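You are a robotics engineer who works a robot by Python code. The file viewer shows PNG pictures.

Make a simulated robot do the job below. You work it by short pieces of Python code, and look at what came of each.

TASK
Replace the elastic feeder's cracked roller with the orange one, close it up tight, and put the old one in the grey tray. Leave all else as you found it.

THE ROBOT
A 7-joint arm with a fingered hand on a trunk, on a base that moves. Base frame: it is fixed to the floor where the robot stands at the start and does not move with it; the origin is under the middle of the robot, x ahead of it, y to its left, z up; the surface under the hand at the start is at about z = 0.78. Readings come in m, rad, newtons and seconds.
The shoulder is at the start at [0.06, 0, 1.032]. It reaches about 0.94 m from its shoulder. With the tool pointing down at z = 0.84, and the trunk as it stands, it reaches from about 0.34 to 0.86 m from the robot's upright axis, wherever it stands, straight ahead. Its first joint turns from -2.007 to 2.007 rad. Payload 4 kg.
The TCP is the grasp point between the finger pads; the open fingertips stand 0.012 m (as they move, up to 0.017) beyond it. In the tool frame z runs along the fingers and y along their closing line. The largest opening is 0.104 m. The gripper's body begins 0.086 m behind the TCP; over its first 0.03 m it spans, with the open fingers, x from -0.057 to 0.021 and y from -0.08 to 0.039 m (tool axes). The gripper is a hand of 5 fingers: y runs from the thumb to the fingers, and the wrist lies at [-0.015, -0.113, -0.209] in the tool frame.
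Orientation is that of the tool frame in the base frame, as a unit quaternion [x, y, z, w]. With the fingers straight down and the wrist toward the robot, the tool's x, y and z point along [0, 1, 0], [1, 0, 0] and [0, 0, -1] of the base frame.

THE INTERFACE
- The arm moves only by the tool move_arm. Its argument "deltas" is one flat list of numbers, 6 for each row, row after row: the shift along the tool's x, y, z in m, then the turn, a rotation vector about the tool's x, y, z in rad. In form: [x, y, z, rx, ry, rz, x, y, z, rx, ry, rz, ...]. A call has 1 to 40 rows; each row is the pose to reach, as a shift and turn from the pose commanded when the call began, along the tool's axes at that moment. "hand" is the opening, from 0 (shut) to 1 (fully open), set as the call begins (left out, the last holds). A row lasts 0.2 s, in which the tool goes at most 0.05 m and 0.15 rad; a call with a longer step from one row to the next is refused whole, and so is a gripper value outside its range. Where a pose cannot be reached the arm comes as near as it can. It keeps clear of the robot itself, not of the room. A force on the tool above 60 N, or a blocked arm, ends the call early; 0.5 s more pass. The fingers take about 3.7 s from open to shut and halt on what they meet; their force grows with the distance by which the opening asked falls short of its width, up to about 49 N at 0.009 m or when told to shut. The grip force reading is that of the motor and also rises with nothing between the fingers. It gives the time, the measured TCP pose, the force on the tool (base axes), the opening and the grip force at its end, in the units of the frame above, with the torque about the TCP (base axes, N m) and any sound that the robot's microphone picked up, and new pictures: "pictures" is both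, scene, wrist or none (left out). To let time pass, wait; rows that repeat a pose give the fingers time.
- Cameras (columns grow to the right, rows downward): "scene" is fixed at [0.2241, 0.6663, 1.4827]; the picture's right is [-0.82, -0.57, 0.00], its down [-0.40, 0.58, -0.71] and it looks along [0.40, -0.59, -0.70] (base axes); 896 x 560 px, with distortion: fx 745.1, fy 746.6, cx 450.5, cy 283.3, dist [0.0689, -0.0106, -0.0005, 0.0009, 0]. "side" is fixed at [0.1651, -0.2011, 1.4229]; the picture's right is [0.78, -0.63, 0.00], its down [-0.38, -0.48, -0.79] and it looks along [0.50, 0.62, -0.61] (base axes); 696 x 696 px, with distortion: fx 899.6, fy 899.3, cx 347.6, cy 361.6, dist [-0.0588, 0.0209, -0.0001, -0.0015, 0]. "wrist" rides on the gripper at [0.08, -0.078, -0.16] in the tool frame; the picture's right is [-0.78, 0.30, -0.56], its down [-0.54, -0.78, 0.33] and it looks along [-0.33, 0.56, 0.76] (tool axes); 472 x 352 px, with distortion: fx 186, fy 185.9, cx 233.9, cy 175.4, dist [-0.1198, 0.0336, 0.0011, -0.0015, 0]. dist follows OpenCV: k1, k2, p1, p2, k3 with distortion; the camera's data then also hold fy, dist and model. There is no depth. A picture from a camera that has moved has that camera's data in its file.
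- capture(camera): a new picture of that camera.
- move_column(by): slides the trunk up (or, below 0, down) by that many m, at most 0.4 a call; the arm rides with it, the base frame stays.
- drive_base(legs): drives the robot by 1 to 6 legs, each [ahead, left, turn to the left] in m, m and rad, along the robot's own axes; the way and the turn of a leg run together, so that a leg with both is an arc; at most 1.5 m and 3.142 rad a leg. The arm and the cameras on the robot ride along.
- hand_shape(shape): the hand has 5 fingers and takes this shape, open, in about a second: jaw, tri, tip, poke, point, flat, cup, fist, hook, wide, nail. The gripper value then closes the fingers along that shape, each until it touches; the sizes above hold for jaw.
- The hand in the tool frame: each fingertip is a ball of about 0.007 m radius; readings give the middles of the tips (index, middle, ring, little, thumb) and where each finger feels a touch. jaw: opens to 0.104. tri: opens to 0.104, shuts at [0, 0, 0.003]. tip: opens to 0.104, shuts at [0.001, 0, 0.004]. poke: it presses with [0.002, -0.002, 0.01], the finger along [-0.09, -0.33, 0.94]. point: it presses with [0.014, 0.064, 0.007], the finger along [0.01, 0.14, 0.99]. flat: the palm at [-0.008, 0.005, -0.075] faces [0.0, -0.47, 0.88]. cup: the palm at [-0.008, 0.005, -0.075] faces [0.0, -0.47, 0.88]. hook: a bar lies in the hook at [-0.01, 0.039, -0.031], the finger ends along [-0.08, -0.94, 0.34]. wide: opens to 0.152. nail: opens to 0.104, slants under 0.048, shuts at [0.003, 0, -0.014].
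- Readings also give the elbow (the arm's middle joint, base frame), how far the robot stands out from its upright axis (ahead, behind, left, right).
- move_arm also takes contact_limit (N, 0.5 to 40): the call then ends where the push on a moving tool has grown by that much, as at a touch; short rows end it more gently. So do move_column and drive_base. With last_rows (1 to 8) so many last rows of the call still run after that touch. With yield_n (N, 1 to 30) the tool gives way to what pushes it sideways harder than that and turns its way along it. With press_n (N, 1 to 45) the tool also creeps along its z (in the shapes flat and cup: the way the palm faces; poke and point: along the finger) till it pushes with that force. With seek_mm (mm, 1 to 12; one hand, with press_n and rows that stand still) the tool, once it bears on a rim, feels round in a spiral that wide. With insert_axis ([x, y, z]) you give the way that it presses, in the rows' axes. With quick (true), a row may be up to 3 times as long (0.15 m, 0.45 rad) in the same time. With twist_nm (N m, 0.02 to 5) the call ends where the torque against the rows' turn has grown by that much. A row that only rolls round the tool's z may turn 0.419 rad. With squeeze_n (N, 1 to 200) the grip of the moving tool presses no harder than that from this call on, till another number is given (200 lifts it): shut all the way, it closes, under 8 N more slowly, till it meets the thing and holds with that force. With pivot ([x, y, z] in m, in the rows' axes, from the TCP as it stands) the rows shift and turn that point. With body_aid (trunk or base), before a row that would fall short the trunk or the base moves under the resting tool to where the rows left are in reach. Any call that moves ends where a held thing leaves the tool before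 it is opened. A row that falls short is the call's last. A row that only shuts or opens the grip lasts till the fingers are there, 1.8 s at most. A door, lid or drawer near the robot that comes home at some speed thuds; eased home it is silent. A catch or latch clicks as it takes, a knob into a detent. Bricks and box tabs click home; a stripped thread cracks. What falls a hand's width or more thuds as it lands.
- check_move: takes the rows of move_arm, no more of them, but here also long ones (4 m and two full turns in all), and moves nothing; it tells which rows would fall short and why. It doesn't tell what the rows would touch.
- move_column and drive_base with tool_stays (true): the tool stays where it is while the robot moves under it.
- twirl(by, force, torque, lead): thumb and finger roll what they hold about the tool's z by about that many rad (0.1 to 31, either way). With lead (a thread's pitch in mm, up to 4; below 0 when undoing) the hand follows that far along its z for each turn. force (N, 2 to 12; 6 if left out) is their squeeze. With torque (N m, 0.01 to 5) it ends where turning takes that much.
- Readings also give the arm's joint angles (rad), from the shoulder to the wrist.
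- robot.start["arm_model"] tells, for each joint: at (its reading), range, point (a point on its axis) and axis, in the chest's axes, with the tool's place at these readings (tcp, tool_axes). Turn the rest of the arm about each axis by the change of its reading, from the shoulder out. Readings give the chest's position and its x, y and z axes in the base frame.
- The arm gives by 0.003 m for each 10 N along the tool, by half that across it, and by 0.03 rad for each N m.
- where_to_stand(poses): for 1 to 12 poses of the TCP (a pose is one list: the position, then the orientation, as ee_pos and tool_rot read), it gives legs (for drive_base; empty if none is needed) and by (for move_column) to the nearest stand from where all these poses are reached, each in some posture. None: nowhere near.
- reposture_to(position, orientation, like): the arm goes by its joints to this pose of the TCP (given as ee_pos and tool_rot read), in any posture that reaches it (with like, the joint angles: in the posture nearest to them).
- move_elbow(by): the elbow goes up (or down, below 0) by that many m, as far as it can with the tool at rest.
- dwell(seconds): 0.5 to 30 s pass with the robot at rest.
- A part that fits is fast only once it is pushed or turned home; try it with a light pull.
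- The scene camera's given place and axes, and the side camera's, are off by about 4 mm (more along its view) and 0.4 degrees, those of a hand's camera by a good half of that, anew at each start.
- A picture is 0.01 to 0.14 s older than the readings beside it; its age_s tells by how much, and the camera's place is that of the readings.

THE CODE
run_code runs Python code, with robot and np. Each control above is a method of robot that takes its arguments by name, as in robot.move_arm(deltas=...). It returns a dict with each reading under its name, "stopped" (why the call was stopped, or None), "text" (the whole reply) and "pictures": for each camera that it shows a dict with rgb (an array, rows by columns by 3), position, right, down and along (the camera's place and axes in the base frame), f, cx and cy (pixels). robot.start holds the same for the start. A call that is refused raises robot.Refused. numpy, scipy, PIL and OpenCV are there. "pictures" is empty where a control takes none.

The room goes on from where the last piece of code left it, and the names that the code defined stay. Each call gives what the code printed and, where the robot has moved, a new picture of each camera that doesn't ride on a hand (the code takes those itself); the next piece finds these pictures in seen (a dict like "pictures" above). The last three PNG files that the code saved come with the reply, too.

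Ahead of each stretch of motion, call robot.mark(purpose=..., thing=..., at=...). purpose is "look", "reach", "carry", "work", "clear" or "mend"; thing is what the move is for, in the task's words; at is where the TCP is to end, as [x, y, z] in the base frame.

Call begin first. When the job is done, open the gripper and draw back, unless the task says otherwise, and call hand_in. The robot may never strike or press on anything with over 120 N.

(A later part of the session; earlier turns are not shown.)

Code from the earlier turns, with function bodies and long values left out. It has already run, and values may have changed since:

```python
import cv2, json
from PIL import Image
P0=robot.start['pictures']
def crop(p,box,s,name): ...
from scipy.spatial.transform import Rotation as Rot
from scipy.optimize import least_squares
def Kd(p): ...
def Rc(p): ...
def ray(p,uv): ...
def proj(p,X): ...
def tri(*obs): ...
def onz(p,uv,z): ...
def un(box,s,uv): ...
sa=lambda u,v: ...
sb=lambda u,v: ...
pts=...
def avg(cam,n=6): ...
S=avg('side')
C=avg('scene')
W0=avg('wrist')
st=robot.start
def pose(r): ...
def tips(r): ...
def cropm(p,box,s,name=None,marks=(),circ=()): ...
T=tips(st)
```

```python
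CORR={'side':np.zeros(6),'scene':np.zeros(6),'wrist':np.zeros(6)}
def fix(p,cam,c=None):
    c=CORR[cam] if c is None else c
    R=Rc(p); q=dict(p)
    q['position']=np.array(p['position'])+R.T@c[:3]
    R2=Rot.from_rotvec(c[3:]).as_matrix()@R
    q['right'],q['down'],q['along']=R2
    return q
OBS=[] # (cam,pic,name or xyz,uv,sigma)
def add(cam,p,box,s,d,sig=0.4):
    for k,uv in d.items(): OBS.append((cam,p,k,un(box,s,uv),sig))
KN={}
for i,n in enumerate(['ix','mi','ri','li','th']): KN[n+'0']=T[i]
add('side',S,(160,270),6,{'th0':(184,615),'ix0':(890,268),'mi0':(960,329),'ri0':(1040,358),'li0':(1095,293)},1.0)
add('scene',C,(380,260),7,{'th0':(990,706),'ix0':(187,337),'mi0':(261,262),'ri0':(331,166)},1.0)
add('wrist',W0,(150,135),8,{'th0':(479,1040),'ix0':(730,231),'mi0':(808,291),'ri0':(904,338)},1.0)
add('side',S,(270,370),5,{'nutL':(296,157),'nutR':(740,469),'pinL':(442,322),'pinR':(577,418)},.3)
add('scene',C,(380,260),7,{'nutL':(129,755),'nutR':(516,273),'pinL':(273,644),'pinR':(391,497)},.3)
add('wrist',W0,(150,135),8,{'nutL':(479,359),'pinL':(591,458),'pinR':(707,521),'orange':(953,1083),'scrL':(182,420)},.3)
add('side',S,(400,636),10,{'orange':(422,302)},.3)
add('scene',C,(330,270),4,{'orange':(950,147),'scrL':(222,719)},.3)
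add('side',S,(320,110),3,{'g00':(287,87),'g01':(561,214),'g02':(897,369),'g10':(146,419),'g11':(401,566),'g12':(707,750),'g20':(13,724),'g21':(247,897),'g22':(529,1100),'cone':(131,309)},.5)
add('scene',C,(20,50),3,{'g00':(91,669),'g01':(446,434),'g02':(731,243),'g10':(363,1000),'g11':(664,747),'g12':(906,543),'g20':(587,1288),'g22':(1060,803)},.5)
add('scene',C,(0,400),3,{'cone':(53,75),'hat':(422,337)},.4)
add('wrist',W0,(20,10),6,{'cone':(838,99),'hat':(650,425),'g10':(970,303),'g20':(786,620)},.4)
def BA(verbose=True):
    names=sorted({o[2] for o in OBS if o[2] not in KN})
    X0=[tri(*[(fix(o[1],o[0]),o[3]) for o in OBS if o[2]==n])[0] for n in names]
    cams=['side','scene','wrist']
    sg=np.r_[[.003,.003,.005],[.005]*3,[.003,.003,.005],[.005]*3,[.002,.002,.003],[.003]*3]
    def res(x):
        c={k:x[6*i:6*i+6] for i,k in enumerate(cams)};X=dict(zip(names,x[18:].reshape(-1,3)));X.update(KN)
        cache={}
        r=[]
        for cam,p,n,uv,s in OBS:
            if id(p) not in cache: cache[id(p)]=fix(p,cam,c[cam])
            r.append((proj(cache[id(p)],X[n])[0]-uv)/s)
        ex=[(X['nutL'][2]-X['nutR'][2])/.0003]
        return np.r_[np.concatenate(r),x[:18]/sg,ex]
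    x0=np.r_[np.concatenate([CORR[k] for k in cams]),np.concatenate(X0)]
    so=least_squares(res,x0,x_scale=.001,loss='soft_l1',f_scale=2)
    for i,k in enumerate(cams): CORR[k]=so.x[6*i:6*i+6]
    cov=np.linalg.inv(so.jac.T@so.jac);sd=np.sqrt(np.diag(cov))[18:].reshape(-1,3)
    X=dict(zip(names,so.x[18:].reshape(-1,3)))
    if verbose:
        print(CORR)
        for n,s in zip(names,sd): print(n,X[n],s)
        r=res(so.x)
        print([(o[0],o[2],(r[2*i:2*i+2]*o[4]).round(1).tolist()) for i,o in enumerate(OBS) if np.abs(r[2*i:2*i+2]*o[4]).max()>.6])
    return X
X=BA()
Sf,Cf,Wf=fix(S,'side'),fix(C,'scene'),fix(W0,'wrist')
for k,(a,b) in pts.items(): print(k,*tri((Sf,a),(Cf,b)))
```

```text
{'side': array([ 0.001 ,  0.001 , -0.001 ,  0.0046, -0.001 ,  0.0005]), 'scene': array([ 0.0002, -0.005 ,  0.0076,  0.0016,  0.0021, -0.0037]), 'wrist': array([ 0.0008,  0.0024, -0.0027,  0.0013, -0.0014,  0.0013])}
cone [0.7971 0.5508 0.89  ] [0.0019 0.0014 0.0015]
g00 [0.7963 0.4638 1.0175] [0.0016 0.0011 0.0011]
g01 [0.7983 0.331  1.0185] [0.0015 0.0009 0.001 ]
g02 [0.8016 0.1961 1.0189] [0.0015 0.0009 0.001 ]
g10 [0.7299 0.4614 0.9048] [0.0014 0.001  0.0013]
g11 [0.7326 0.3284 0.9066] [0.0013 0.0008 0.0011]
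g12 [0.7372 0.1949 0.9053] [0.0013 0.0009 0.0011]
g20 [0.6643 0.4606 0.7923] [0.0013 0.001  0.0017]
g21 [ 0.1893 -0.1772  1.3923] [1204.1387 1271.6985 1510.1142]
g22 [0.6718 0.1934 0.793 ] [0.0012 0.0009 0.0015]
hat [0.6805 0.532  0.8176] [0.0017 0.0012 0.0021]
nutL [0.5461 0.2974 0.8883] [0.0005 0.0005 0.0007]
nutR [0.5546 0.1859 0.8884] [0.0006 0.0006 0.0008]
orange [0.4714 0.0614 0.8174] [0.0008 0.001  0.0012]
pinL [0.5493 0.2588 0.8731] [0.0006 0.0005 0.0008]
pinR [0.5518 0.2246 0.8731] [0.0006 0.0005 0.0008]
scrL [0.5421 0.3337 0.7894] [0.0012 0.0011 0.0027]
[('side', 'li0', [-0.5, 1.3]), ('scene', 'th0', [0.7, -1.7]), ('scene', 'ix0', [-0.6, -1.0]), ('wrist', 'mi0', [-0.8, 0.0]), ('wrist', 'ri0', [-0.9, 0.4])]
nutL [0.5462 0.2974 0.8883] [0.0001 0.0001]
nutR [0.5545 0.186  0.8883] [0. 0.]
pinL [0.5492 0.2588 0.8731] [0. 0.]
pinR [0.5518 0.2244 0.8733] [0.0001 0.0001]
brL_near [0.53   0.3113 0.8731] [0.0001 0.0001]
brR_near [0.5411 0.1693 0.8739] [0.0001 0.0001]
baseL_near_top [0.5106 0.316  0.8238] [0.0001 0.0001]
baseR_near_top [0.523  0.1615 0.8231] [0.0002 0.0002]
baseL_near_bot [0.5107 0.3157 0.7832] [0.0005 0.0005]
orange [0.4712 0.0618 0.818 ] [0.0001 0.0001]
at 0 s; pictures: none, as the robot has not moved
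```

```python
OBS[:]=[o for o in OBS if o[2]!='g21']
nL,nR=X['nutL'].copy(),X['nutR'].copy()
u=(nL-nR);u[2]=0;print(np.linalg.norm(u));u/=np.linalg.norm(u);v=np.array([u[1],-u[0],0]);ez=np.array([0,0,1.])
mid=(nL+nR)/2;yaw0=np.arctan2(v[1],v[0]);print(u,v,mid,yaw0)
def circle(c,r,n=48):
    t=np.linspace(0,2*np.pi,n);return np.array(c)+r*np.c_[np.cos(t),np.sin(t),0*t]
def rect(c,a,b,uu=None):
    uu=u if uu is None else uu; vv=np.array([uu[1],-uu[0],0])
    return np.array([np.array(c)+uu*a*i+vv*b*j for i,j in[(1,1),(1,-1),(-1,-1),(-1,1),(1,1)]])
def at(P,z): return np.array([P[0],P[1],z])
def over(p,box,s,lines=(),name=None,**k):
    im=cropm(p,box,s,**k)
    for L in lines:
        q=(proj(p,L)-box[:2]+.5)*s-.5
        cv2.polylines(im,[(q*16).round().astype(np.int32)],False,(0,255,0),1,cv2.LINE_AA,4)
    if name: Image.fromarray(im).save(name)
    return im
L=[circle(at(n,z),.014) for n in(nL,nR) for z in(.8883,.8763)]+[rect(at(mid,z),.071,.015) for z in(.874,.868)]+[circle(at(X['pinR'],z),.016) for z in(.824,.860)]+[circle(at(X['orange'],z),.016) for z in(.8177,.7817)]+[circle(at(n,.824),.0065) for n in(nL,nR)]
over(Sf,(290,380,460,530),8,L,'a.png');over(Cf,(370,280,590,420),6,L,'b.png')
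for uv in[(635,362),(265,568),(470,770),(862,532)]: print(onz(Sf,un((20,300),4,uv),.807))
print(tri((Sf,un((20,300),4,(846,532))),(Cf,un((0,400),3,(1164,316)))))
for uv in[(668,314),(592,470),(547,559),(560,272)]: print('edge',onz(Cf,uv,.782))
```

```text
0.11184628428860008
[-0.0757  0.9971  0.    ] [0.9971 0.0757 0.    ] [0.5503 0.2417 0.8884] 0.07579176102404926
[0.4892 0.4885 0.807 ]
[0.375  0.4762 0.807 ]
[0.3817 0.3817 0.807 ]
[0.4996 0.3938 0.807 ]
(array([0.4927, 0.3916, 0.8114]), array([0.0012, 0.0012]))
edge [ 0.3729 -0.0308  0.782 ]
edge [0.3497 0.2257 0.782 ]
edge [0.3416 0.3373 0.782 ]
edge [ 0.5226 -0.0217  0.782 ]
at 0 s; pictures: a.png, b.png
```

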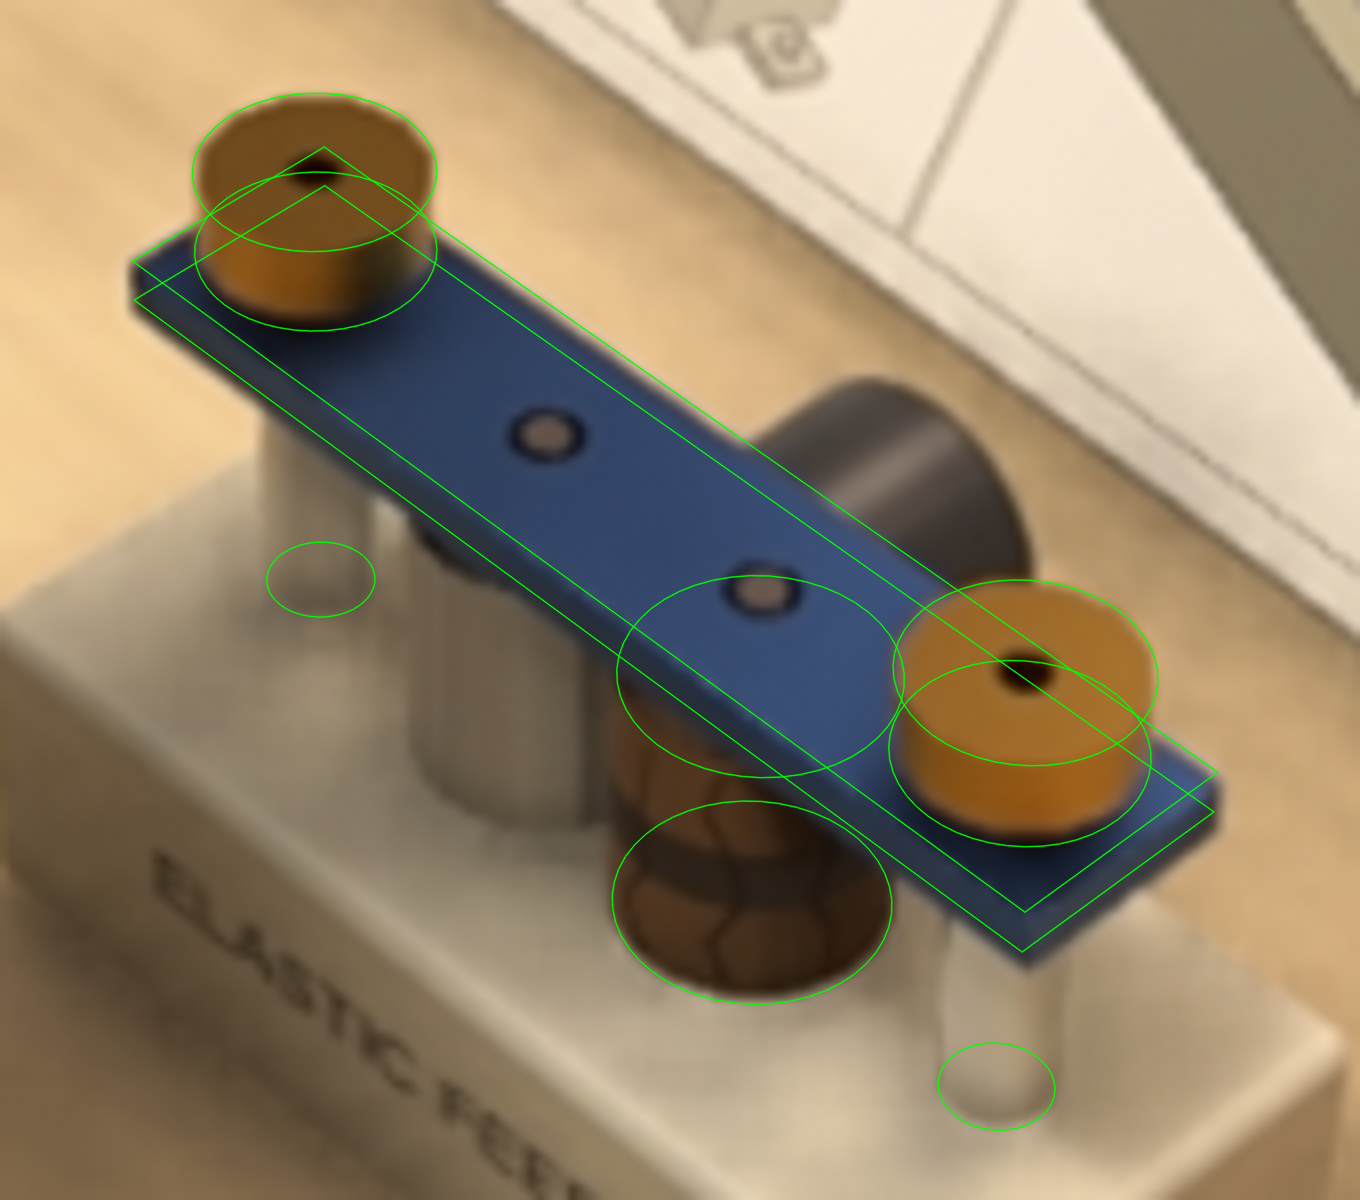

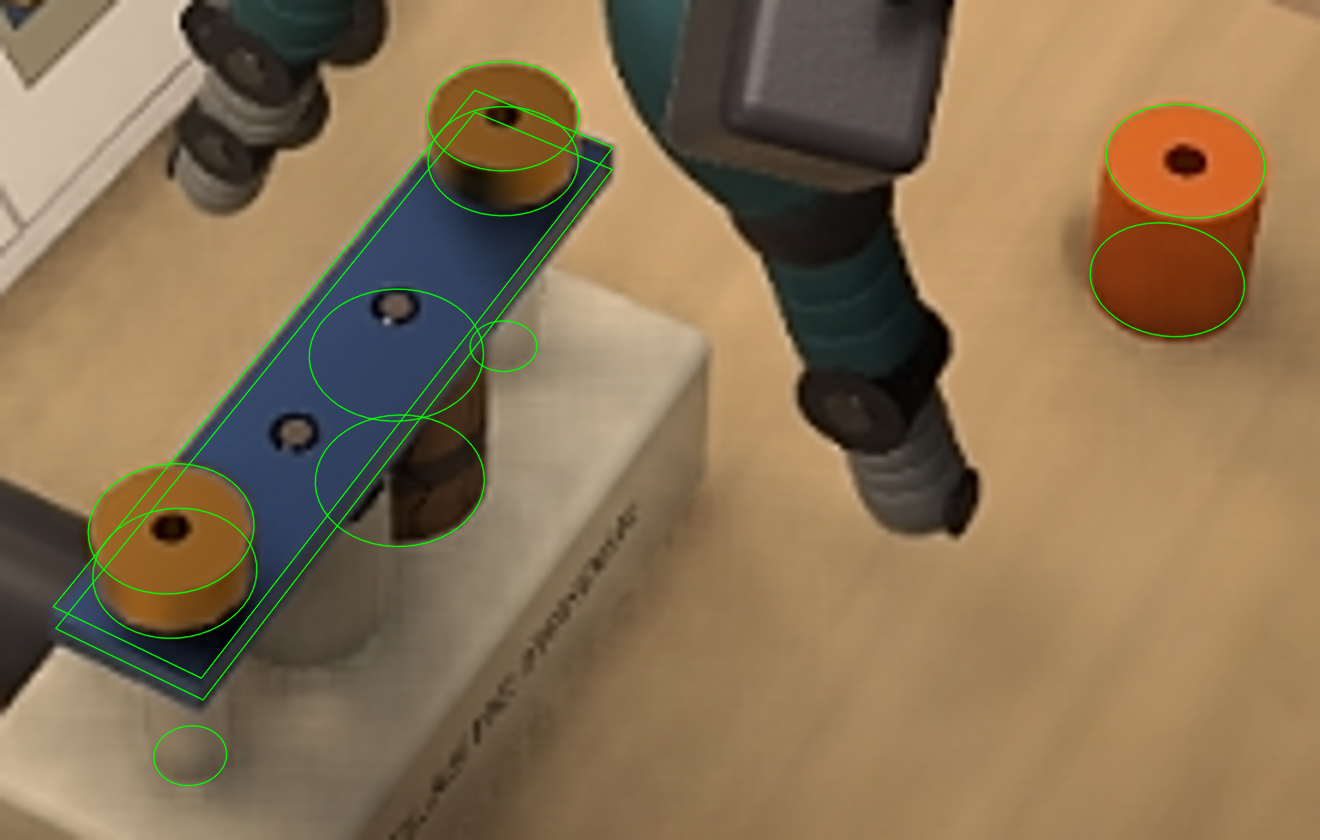

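```python
last=st
def Rdown(yaw): 
    return Rot.from_euler('z',yaw).as_matrix()@np.array([[0,1,0],[1,0,0],[0,0,-1.]])
def show(r,keys=None):
    global last
    last=r
    print({k:v for k,v in r.items() if k not in('pictures','text','elbow','chest axes','chest position','stands out','robot x, y, heading','trunk travel left (down, up)')})
    return r
def rows(way,R=None,vmax=.035,rad=.03,nmin=2,frm=None):
    p0,R0=pose(last) if frm is None else frm
    R=R0 if R is None else R
    W=[p0]+[np.array(w,float) for w in way]
    pl=[W[0]]
    for i in range(1,len(W)-1):
        a,b,c=W[i-1],W[i],W[i+1];la,lc=np.linalg.norm(a-b),np.linalg.norm(c-b)
        ra=min(rad,la*.5);rc=min(rad,lc*.5)
        A=b+(a-b)/la*ra;Cc=b+(c-b)/lc*rc
        for t in np.linspace(0,1,12): pl.append((1-t)**2*A+2*t*(1-t)*b+t*t*Cc)
    pl.append(W[-1]);pl=np.array(pl)
    s=np.r_[0,np.cumsum(np.linalg.norm(np.diff(pl,axis=0),axis=1))]
    rv=Rot.from_matrix(R0.T@R).as_rotvec()
    n=int(max(nmin,np.ceil(s[-1]/vmax*np.pi/2),np.ceil(np.linalg.norm(rv)/.12*np.pi/2)));n=min(n,40)
    out=[]
    for k in range(1,n+1):
        f=.5-.5*np.cos(np.pi*k/n)
        q=np.array([np.interp(f*s[-1],s,pl[:,j]) for j in range(3)])
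        out.append(np.r_[R0.T@(q-p0),rv*f])
    return np.array(out)
def go(way,R=None,vmax=.035,rad=.03,nmin=2,hold=0,**k):
    d=rows(way,R,vmax,rad,nmin)
    if hold: d=np.r_[d,np.repeat(d[-1:],hold,0)]
    return show(robot.move_arm(deltas=d.ravel().tolist(),**k))
def grip(h,n=1,**k): return show(robot.move_arm(deltas=[0.]*6*n,hand=h,**k))
def look(n=4):
    global S,C,W,Sf,Cf,Wf
    S,C,W=avg('side',n),avg('scene',n),avg('wrist',n)
    Sf,Cf,Wf=fix(S,'side'),fix(C,'scene'),fix(W,'wrist')
def boxat(p,Xc,hw,hh=None):
    hh=hh or hw;c=proj(p,Xc)[0].round().astype(int);return (int(c[0]-hw),int(c[1]-hh),int(c[0]+hw),int(c[1]+hh))
def views(Xc,L=(),tp=True,hw=(70,60,55),s=(7,8,9)):
    global BX
    BX={}
    for p,n,h,sc,cn in zip((Sf,Cf,Wf),'abc',hw,s,('side','scene','wrist')):
        b=boxat(p,Xc,h);BX[cn]=(b,sc)
        over(p,b,sc,L,n+'.png',circ=[(t,.007) for t in tips(last)] if tp else ())
    print(BX)
S0,C0=S,C
RD=Rdown(yaw0)
tgt=at(nL,.912)-RD[:,0]*.001
print(robot.check_move(deltas=rows([at(nL,.95),tgt],RD).ravel().tolist())['text'])
robot.mark(purpose='reach',thing='left thumb nut of the elastic feeder',at=at(nL,.887).tolist())
show(robot.hand_shape(shape='tip'))
go([at(nL,.95),tgt],RD,nmin=10,hand=.42)
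look();views(at(nL,.9),[circle(nL,.0138)])
```

```text
every row is in reach
fingertips at the last pose, as now bent (base frame): [[0.603, 0.306, 0.91], [0.605, 0.289, 0.909], [0.606, 0.272, 0.913], [0.605, 0.257, 0.932], [0.487, 0.291, 0.91]]
{'stopped': None, 't': 0.9, 'ee_pos': [0.4693, 0.2949, 0.9943], 'tool_rot': [0.707, 0.707, -0.002, -0.001], 'force': [0.2, -0.2, -0.3], 'ft_torque': [-0.01, -0.03, -0.04], 'finger_gap': 0.103, 'grip_force': 0.1, 'shape': 'tip', 'fingertips': [[0.0006, 0.0578, 0.0027], [-0.009, -0.0026, -0.0428], [-0.0257, -0.0064, -0.0519], [-0.037, -0.0083, -0.0564], [-0.0003, -0.0592, 0.0022]], 'joint angles': [-0.667, 0.283, 0.108, 1.778, -0.73, 0.723, 1.234]}
{'stopped': None, 't': 4.0, 'ee_pos': [0.5464, 0.2961, 0.9114], 'tool_rot': [0.679, 0.734, -0.001, 0.0], 'force': [-0.1, 0.5, 1.4], 'ft_torque': [0.02, -0.01, 0.01], 'finger_gap': 0.0438, 'grip_force': 0.0, 'shape': 'tip', 'fingertips': [[-0.0003, 0.0284, 0.0041], [-0.0082, -0.0043, -0.0469], [-0.0254, -0.0073, -0.0543], [-0.0364, -0.0078, -0.0603], [0.0, -0.0299, 0.0029]], 'joint angles': [-0.597, 0.545, 0.04, 1.67, -0.794, 0.485, 1.18], "joints allow a turn about the tool's z of": [2.094, -2.967]}
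{'side': ((259, 321, 399, 461), 7), 'scene': ((337, 300, 457, 420), 8), 'wrist': ((168, 153, 278, 263), 9)}
at 4 s; pictures: scene, side, a.png, b.png, c.png
```

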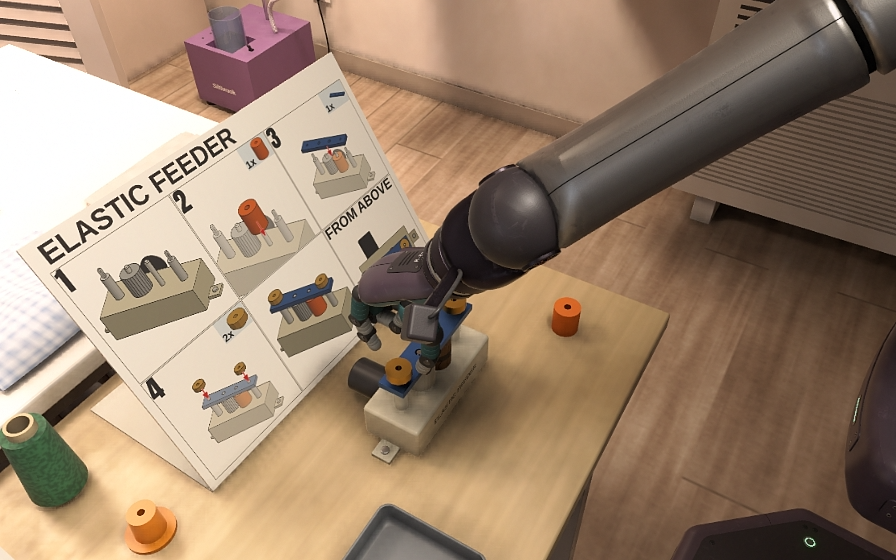

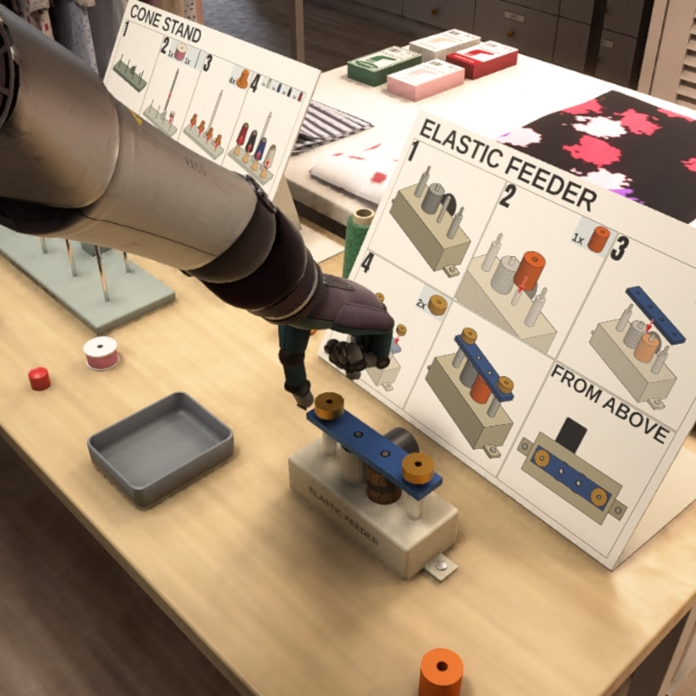

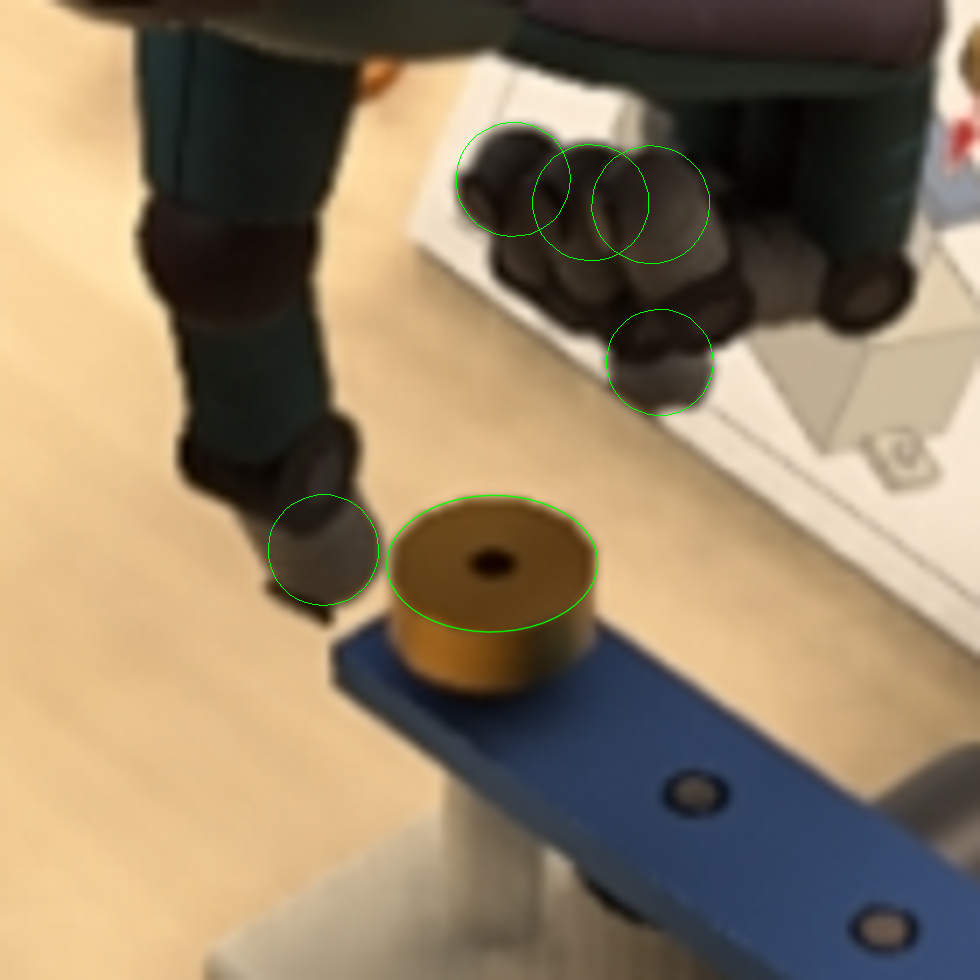

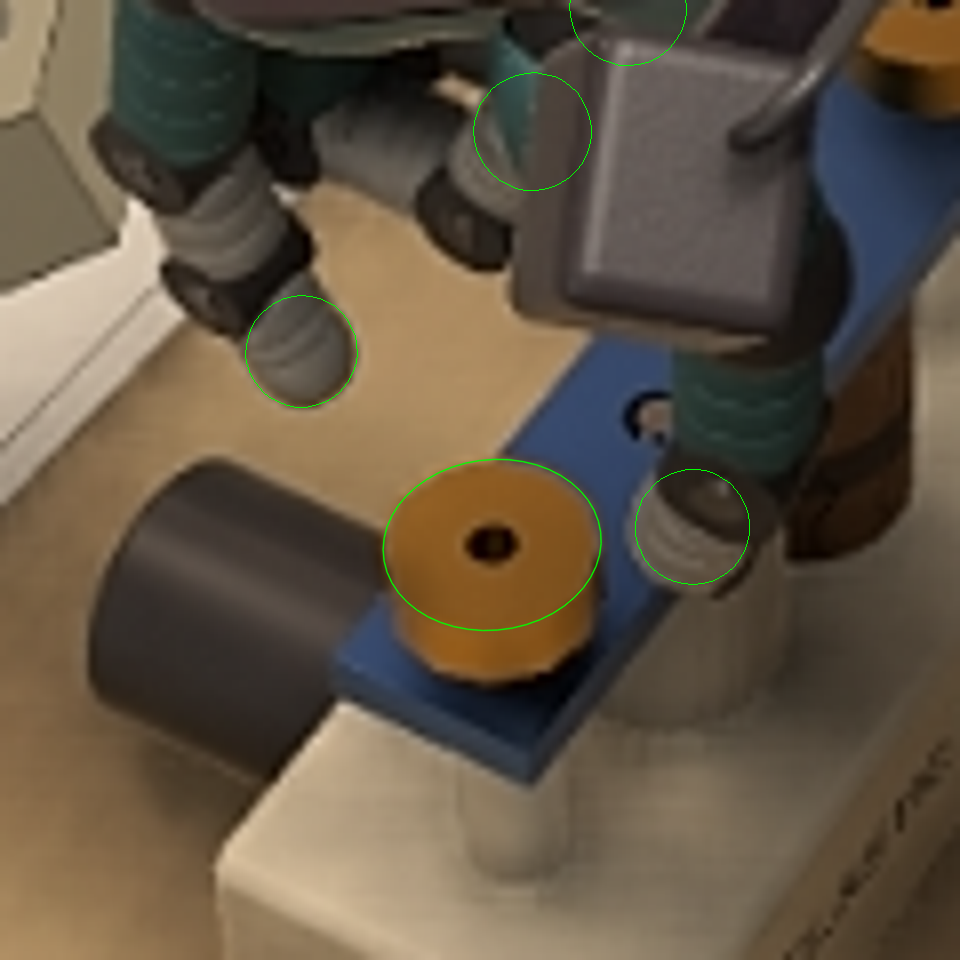

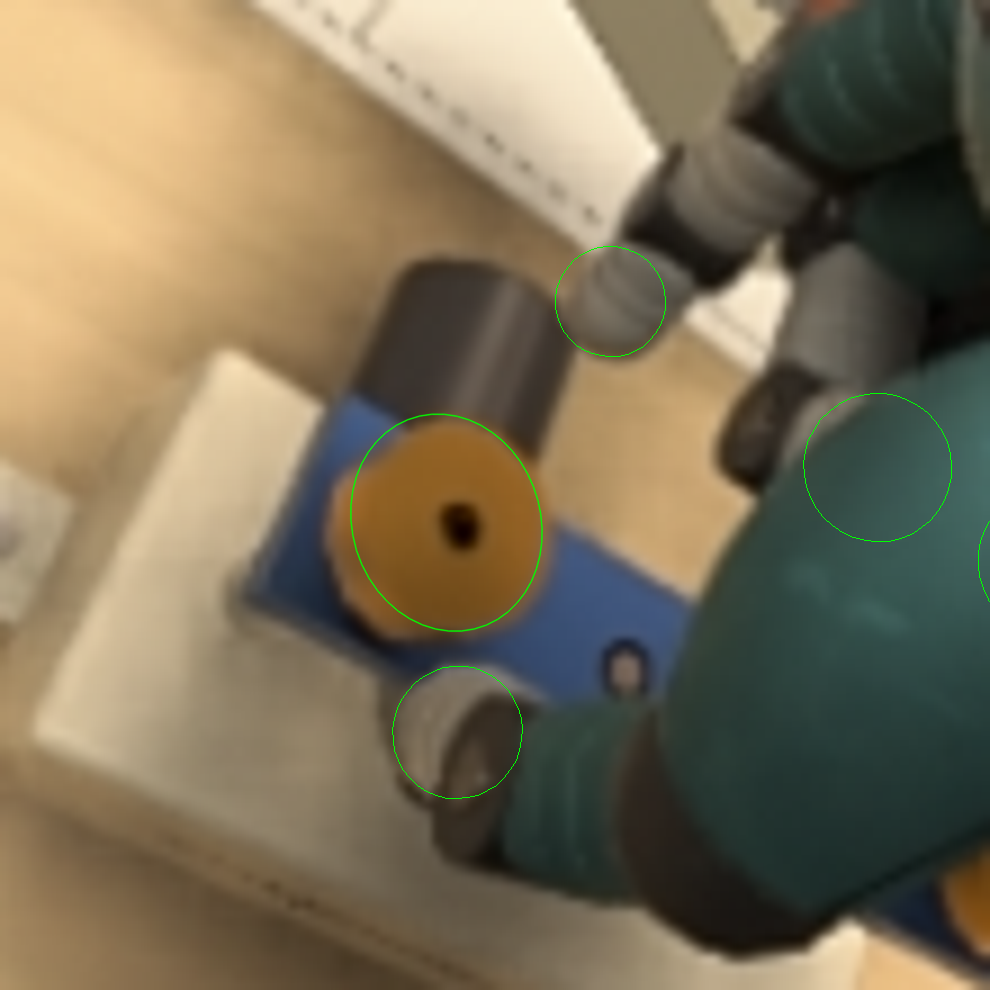

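```python
print(last['text'])
def addv(tag,ds=None,dc=None,dw=None):
    T=tips(last)
    for i,n in enumerate(['ix','mi','ri','li','th']): KN[n+tag]=T[i]
    for cam,p,d in(('side',S,ds),('scene',C,dc),('wrist',W,dw)):
        for k,uv in (d or {}).items():
            f=k in('ix','mi','ri','li','th')
            add(cam,p,BX[cam][0],BX[cam][1],{k+tag if f else k:uv},.6 if f else .4)
addv('1',{'ix':(660,356),'th':(322,547),'mi':(517,180),'ri':(592,201),'li':(653,206)},{'ix':(303,352),'th':(688,531)},{'ix':(613,305),'th':(450,730),'nutL':(460,526),'pinL':(626,668)})
X=BA()
```

```text
t: 4.0
ee_pos: [0.5464, 0.2961, 0.9114]
tool_rot: [0.679, 0.734, -0.001, 0.0]
force: [-0.1, 0.5, 1.4]
ft_torque: [0.02, -0.01, 0.01]
finger_gap: 0.0438
grip_force: 0.0
shape: tip
fingertips: [[-0.0003, 0.0284, 0.0041], [-0.0082, -0.0043, -0.0469], [-0.0254, -0.0073, -0.0543], [-0.0364, -0.0078, -0.0603], [0.0, -0.0299, 0.0029]]
joint angles: [-0.597, 0.545, 0.04, 1.67, -0.794, 0.485, 1.18]
elbow: [0.2101, 0.1008, 1.3326]
joints allow a turn about the tool's z of: [2.094, -2.967]
trunk travel left (down, up): [-0.612, 0.378]
robot x, y, heading: [-0.0, 0.0007, 0.001]
stands out: [0.597, 0.276, 0.328, 0.276]
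chest position: [-0.0, 0.0018, 1.0314]
chest axes: [[1.0, 0.0, -0.0013], [0.0, 1.0, -0.0015], [0.0013, 0.0015, 1.0]]
{'side': array([ 0.0003,  0.0003, -0.    ,  0.0055, -0.0017,  0.0017]), 'scene': array([-0.    , -0.0045,  0.0088,  0.0007,  0.0016, -0.0031]), 'wrist': array([ 0.0002,  0.0022, -0.0025,  0.0021, -0.0035,  0.0017])}
cone [0.7964 0.55   0.89  ] [0.0014 0.001  0.0012]
g00 [0.7955 0.4634 1.0174] [0.0012 0.0009 0.0009]
g01 [0.7975 0.3309 1.0187] [0.0011 0.0008 0.0008]
g02 [0.8009 0.1962 1.0192] [0.0011 0.0008 0.0009]
g10 [0.7294 0.4608 0.9049] [0.0011 0.0008 0.001 ]
g11 [0.732  0.3281 0.9069] [0.001  0.0007 0.0009]
g12 [0.7366 0.1948 0.9057] [0.001  0.0007 0.0009]
g20 [0.6639 0.4599 0.7926] [0.001  0.0008 0.0013]
g22 [0.6714 0.1931 0.7936] [0.0009 0.0007 0.0011]
hat [0.68   0.5312 0.8178] [0.0014 0.0009 0.0019]
nutL [0.5458 0.297  0.8888] [0.0003 0.0003 0.0005]
nutR [0.5544 0.1858 0.8888] [0.0005 0.0005 0.0005]
orange [0.4714 0.0614 0.8181] [0.0007 0.0008 0.0009]
pinL [0.5491 0.2585 0.8735] [0.0004 0.0003 0.0005]
pinR [0.5517 0.2244 0.8735] [0.0004 0.0004 0.0005]
scrL [0.5416 0.3335 0.7904] [0.0011 0.001  0.0025]
[('side', 'mi0', [0.2, -0.7]), ('side', 'li0', [-0.3, 1.3]), ('scene', 'th0', [0.7, -1.3]), ('scene', 'ix0', [-0.8, -0.8]), ('scene', 'mi0', [-0.7, 0.1]), ('wrist', 'mi0', [-0.7, 0.0]), ('wrist', 'ri0', [-0.8, 0.4]), ('side', 'ix1', [-0.1, 0.8]), ('wrist', 'th1', [1.0, 0.2]), ('wrist', 'nutL', [-0.7, -0.3])]
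at 4 s; pictures: none, as the robot has not moved
```

```python
nL,nR=X['nutL'].copy(),X['nutR'].copy();mid=(nL+nR)/2
go([at(nL,.887)+v*.0006],RD,nmin=4,hand=.34)
robot.mark(purpose='work',thing='left thumb nut: unscrew',at=at(nL,.895).tolist())
r=show(robot.twirl(by=-6.28,force=8,lead=-1.25));print(r['text'])
look();views(at(nL,.89),[circle(nL,.0138)])
```

```text
{'stopped': None, 't': 5.3, 'ee_pos': [0.5464, 0.2963, 0.8877], 'tool_rot': [0.679, 0.734, 0.003, 0.001], 'force': [-0.4, -0.2, 0.6], 'ft_torque': [0.01, 0.0, 0.0], 'finger_gap': 0.0344, 'grip_force': 0.0, 'shape': 'tip', 'fingertips': [[-0.0003, 0.0239, 0.0037], [-0.0082, -0.0043, -0.0469], [-0.0254, -0.0073, -0.0543], [-0.0364, -0.0078, -0.0603], [0.0003, -0.0254, 0.003]], 'joint angles': [-0.641, 0.583, -0.016, 1.691, -0.846, 0.422, 1.262], "joints allow a turn about the tool's z of": [2.269, -2.967]}
{'stopped': None, 't': 44.7, 'ee_pos': [0.5472, 0.2961, 0.8901], 'tool_rot': [0.681, 0.733, 0.0, 0.0], 'force': [-0.4, -0.6, -0.1], 'mean force': [-0.06, 0.34, -0.05], 'ft_torque': [0.02, 0.0, -0.02], 'finger_gap': 0.0333, 'grip_force': 0.1, 'shape': 'tip', 'fingertips': [[-0.0004, 0.0229, 0.0037], [-0.009, -0.004, -0.0494], [-0.0245, -0.0059, -0.0571], [-0.0362, -0.009, -0.0628], [-0.0002, -0.0242, 0.0037]], 'joint angles': [-0.892, 0.609, -0.354, 1.684, -0.408, 0.347, 0.929], 'fingers rolled': -6.283, 'strokes': 4}
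t: 44.7
ee_pos: [0.5472, 0.2961, 0.8901]
tool_rot: [0.681, 0.733, 0.0, 0.0]
force: [-0.4, -0.6, -0.1]
mean force: [-0.06, 0.34, -0.05]
ft_torque: [0.02, 0.0, -0.02]
finger_gap: 0.0333
grip_force: 0.1
shape: tip
fingertips: [[-0.0004, 0.0229, 0.0037], [-0.009, -0.004, -0.0494], [-0.0245, -0.0059, -0.0571], [-0.0362, -0.009, -0.0628], [-0.0002, -0.0242, 0.0037]]
joint angles: [-0.892, 0.609, -0.354, 1.684, -0.408, 0.347, 0.929]
elbow: [0.1855, 0.1573, 1.3152]
trunk travel left (down, up): [-0.612, 0.378]
robot x, y, heading: [-0.0, 0.0007, 0.001]
stands out: [0.595, 0.276, 0.331, 0.276]
chest position: [-0.0001, 0.0019, 1.0314]
chest axes: [[1.0, 0.0, -0.0013], [0.0, 1.0, -0.0017], [0.0013, 0.0017, 1.0]]
fingers rolled: -6.283
strokes: 4
{'side': ((259, 330, 399, 470), 7), 'scene': ((338, 307, 458, 427), 8), 'wrist': ((173, 153, 283, 263), 9)}
at 45 s; pictures: scene, side, a.png, b.png, c.png
```

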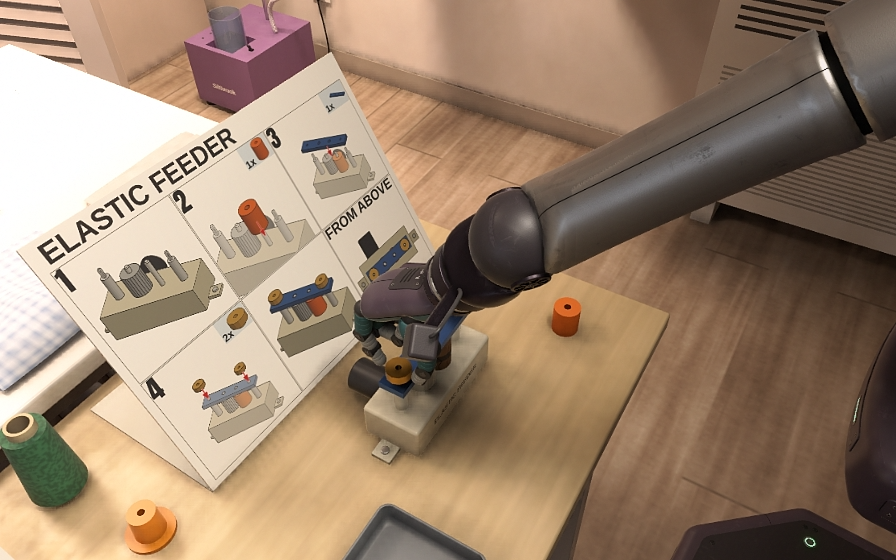

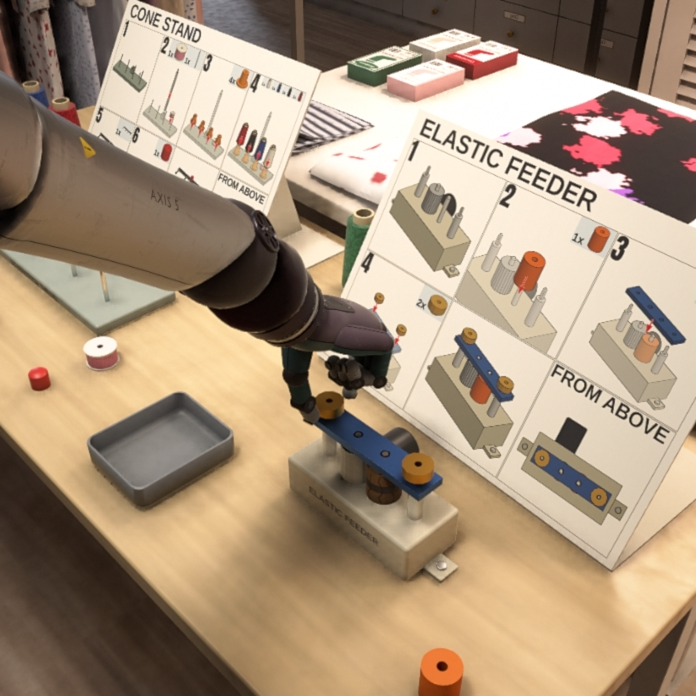

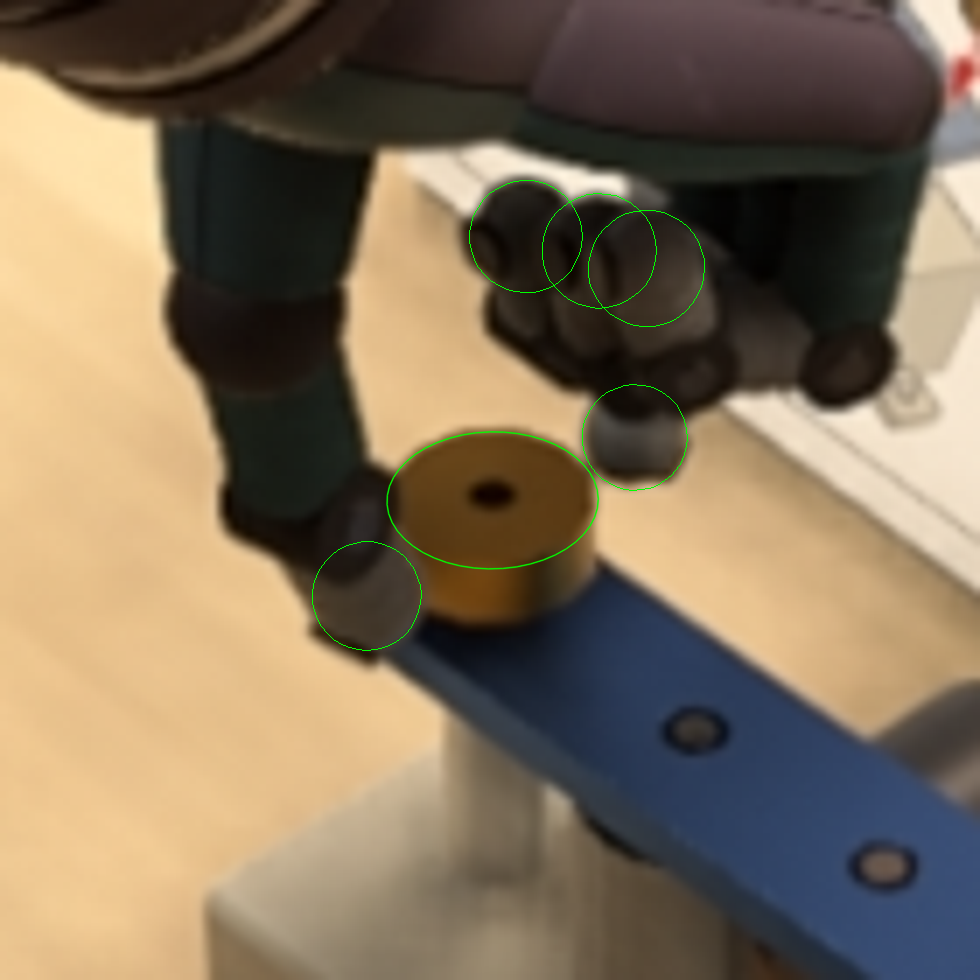

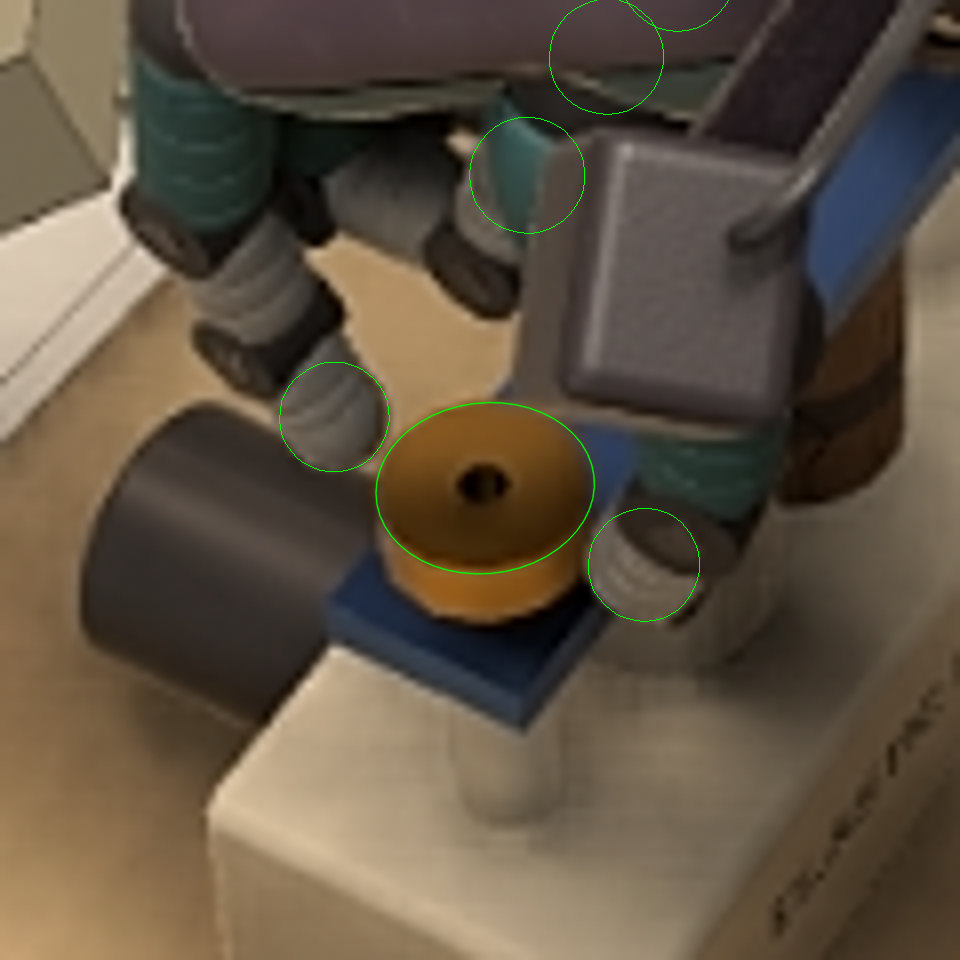

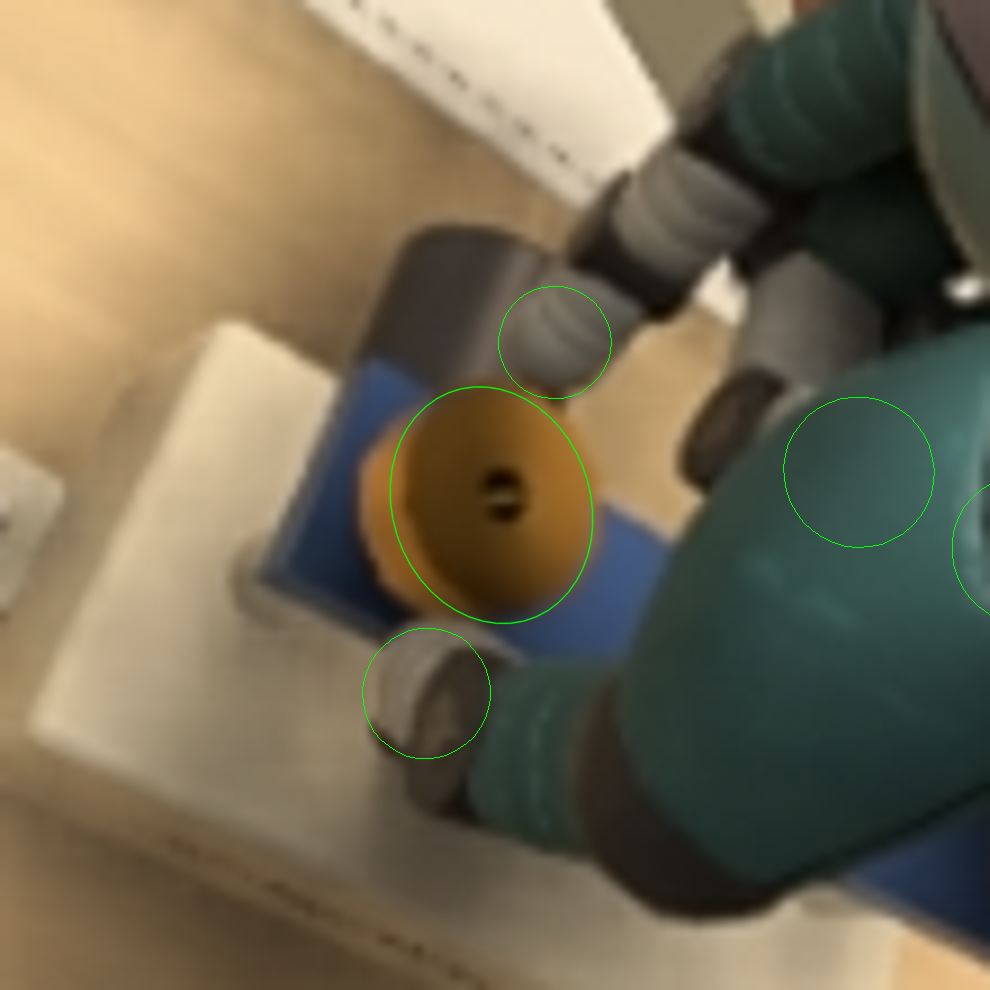

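```python
def hole(p,Xg,r=5):
    c=proj(p,Xg)[0]
    g=p['rgb'][...,0].astype(float)
    for _ in range(5):
        x0,y0=int(round(c[0])),int(round(c[1]))
        yy,xx=np.mgrid[y0-r-2:y0+r+3,x0-r-2:x0+r+3];G=g[yy,xx];d=np.hypot(xx-c[0],yy-c[1])
        ring=(d>r)&(d<r+2);A=np.c_[xx[ring],yy[ring],np.ones(ring.sum())];co=np.linalg.lstsq(A,G[ring],rcond=None)[0]
        bg=co[0]*xx+co[1]*yy+co[2]
        w=np.clip((1-G/bg-.12)/.35,0,1)*(d<=r)
        c=np.array([(w*xx).sum(),(w*yy).sum()])/w.sum()
    return c
def hole3(Xg,*ps): return tri(*[(p,hole(p,Xg)) for p in ps])
S0f,C0f=fix(S0,'side'),fix(C0,'scene')
print(hole3(nL,S0f,C0f),hole3(nL,Sf,Cf),hole3(nR,S0f,C0f),hole3(nR,Sf,Cf))
```

```text
(array([0.546 , 0.2971, 0.8885]), array([0., 0.])) (array([0.5461, 0.2974, 0.889 ]), array([0.0001, 0.0001])) (array([0.5543, 0.1857, 0.8888]), array([0.0001, 0.0001])) (array([0.5546, 0.1856, 0.8889]), array([0.0004, 0.0004]))
at 45 s; pictures: none, as the robot has not moved
```

```python
go([at(nL,.8877)+v*.0006],RD,nmin=2)
r=show(robot.twirl(by=-15.7,force=8,lead=-1.0));print(r['text'][-300:])
look();print(hole3(at(nL,.891),Sf,Cf));views(at(nL,.89),[circle(nL,.0138)])
```

```text
{'stopped': None, 't': 45.5, 'ee_pos': [0.5466, 0.2958, 0.888], 'tool_rot': [0.681, 0.733, 0.001, 0.0], 'force': [0.3, 0.5, -0.5], 'ft_torque': [0.0, 0.01, 0.02], 'finger_gap': 0.0332, 'grip_force': 0.1, 'shape': 'tip', 'fingertips': [[-0.0004, 0.0229, 0.0037], [-0.0087, -0.0033, -0.0484], [-0.0247, -0.0073, -0.0542], [-0.0359, -0.0088, -0.0621], [-0.0002, -0.0242, 0.0037]], 'joint angles': [-0.897, 0.613, -0.36, 1.686, -0.408, 0.344, 0.934], "joints allow a turn about the tool's z of": [2.269, -2.967]}
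{'stopped': None, 't': 119.6, 'ee_pos': [0.5468, 0.2978, 0.8893], 'tool_rot': [-0.526, 0.851, 0.004, 0.0], 'force': [0.5, 0.3, -0.1], 'mean force': [-0.4, 0.4, -0.42], 'ft_torque': [-0.01, -0.03, 0.03], 'finger_gap': 0.0337, 'grip_force': 0.1, 'shape': 'tip', 'fingertips': [[0.0004, 0.024, 0.0045], [-0.0084, -0.0034, -0.0475], [-0.0247, -0.0073, -0.0542], [-0.0365, -0.0084, -0.0634], [0.0001, -0.0253, 0.0036]], 'joint angles': [-0.077, 1.269, 1.065, 0.761, -0.391, 1.707, -1.943], 'fingers rolled': -15.184, 'strokes': 6}
, 0.0245, 1.1346]
trunk travel left (down, up): [-0.612, 0.378]
robot x, y, heading: [-0.0, 0.0007, 0.001]
stands out: [0.722, 0.276, 0.363, 0.276]
chest position: [0.0022, 0.003, 1.0325]
chest axes: [[1.0, 0.0, -0.0022], [0.0, 1.0, -0.0013], [0.0022, 0.0013, 1.0]]
fingers rolled: -15.184
strokes: 6
code10:10: RuntimeWarning: invalid value encountered in divide
  c=np.array([(w*xx).sum(),(w*yy).sum()])/w.sum()
Traceback (most recent call last):
  File "code11", line 3, in <module>
    look();print(hole3(at(nL,.891),Sf,Cf));views(at(nL,.89),[circle(nL,.0138)])
                 ~~~~~^^^^^^^^^^^^^^^^^^^
  File "code10", line 12, in hole3
    def hole3(Xg,*ps): return tri(*[(p,hole(p,Xg)) for p in ps])
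                                       ~~~~^^^^^^
  File "code10", line 5, in hole
    x0,y0=int(round(c[0])),int(round(c[1]))
              ~~~~~^^^^^^
ValueError: cannot convert float NaN to integer
at 120 s; pictures: scene, side
```

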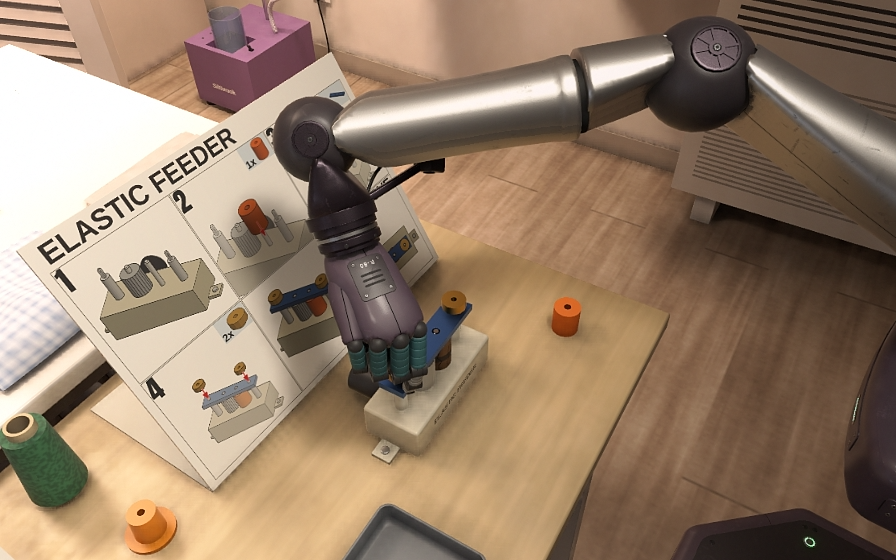

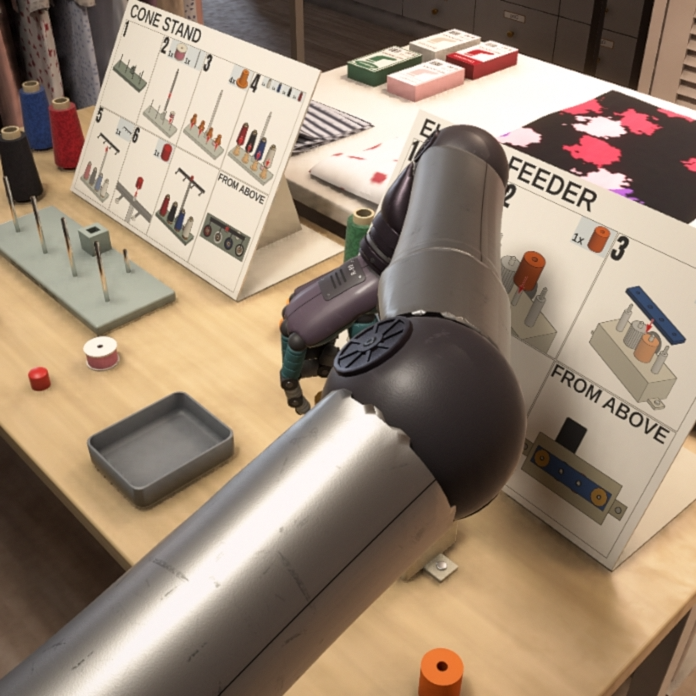

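```python
print(r['text']);views(at(nL,.89),[circle(nL,.0138)])
```

```text
t: 119.6
ee_pos: [0.5468, 0.2978, 0.8893]
tool_rot: [-0.526, 0.851, 0.004, 0.0]
force: [0.5, 0.3, -0.1]
mean force: [-0.4, 0.4, -0.42]
ft_torque: [-0.01, -0.03, 0.03]
finger_gap: 0.0337
grip_force: 0.1
shape: tip
fingertips: [[0.0004, 0.024, 0.0045], [-0.0084, -0.0034, -0.0475], [-0.0247, -0.0073, -0.0542], [-0.0365, -0.0084, -0.0634], [0.0001, -0.0253, 0.0036]]
joint angles: [-0.077, 1.269, 1.065, 0.761, -0.391, 1.707, -1.943]
elbow: [0.391, 0.0245, 1.1346]
trunk travel left (down, up): [-0.612, 0.378]
robot x, y, heading: [-0.0, 0.0007, 0.001]
stands out: [0.722, 0.276, 0.363, 0.276]
chest position: [0.0022, 0.003, 1.0325]
chest axes: [[1.0, 0.0, -0.0022], [0.0, 1.0, -0.0013], [0.0022, 0.0013, 1.0]]
fingers rolled: -15.184
strokes: 6
{'side': ((259, 330, 399, 470), 7), 'scene': ((338, 307, 458, 427), 8), 'wrist': ((175, 151, 285, 261), 9)}
at 120 s; pictures: a.png, b.png, c.png
```

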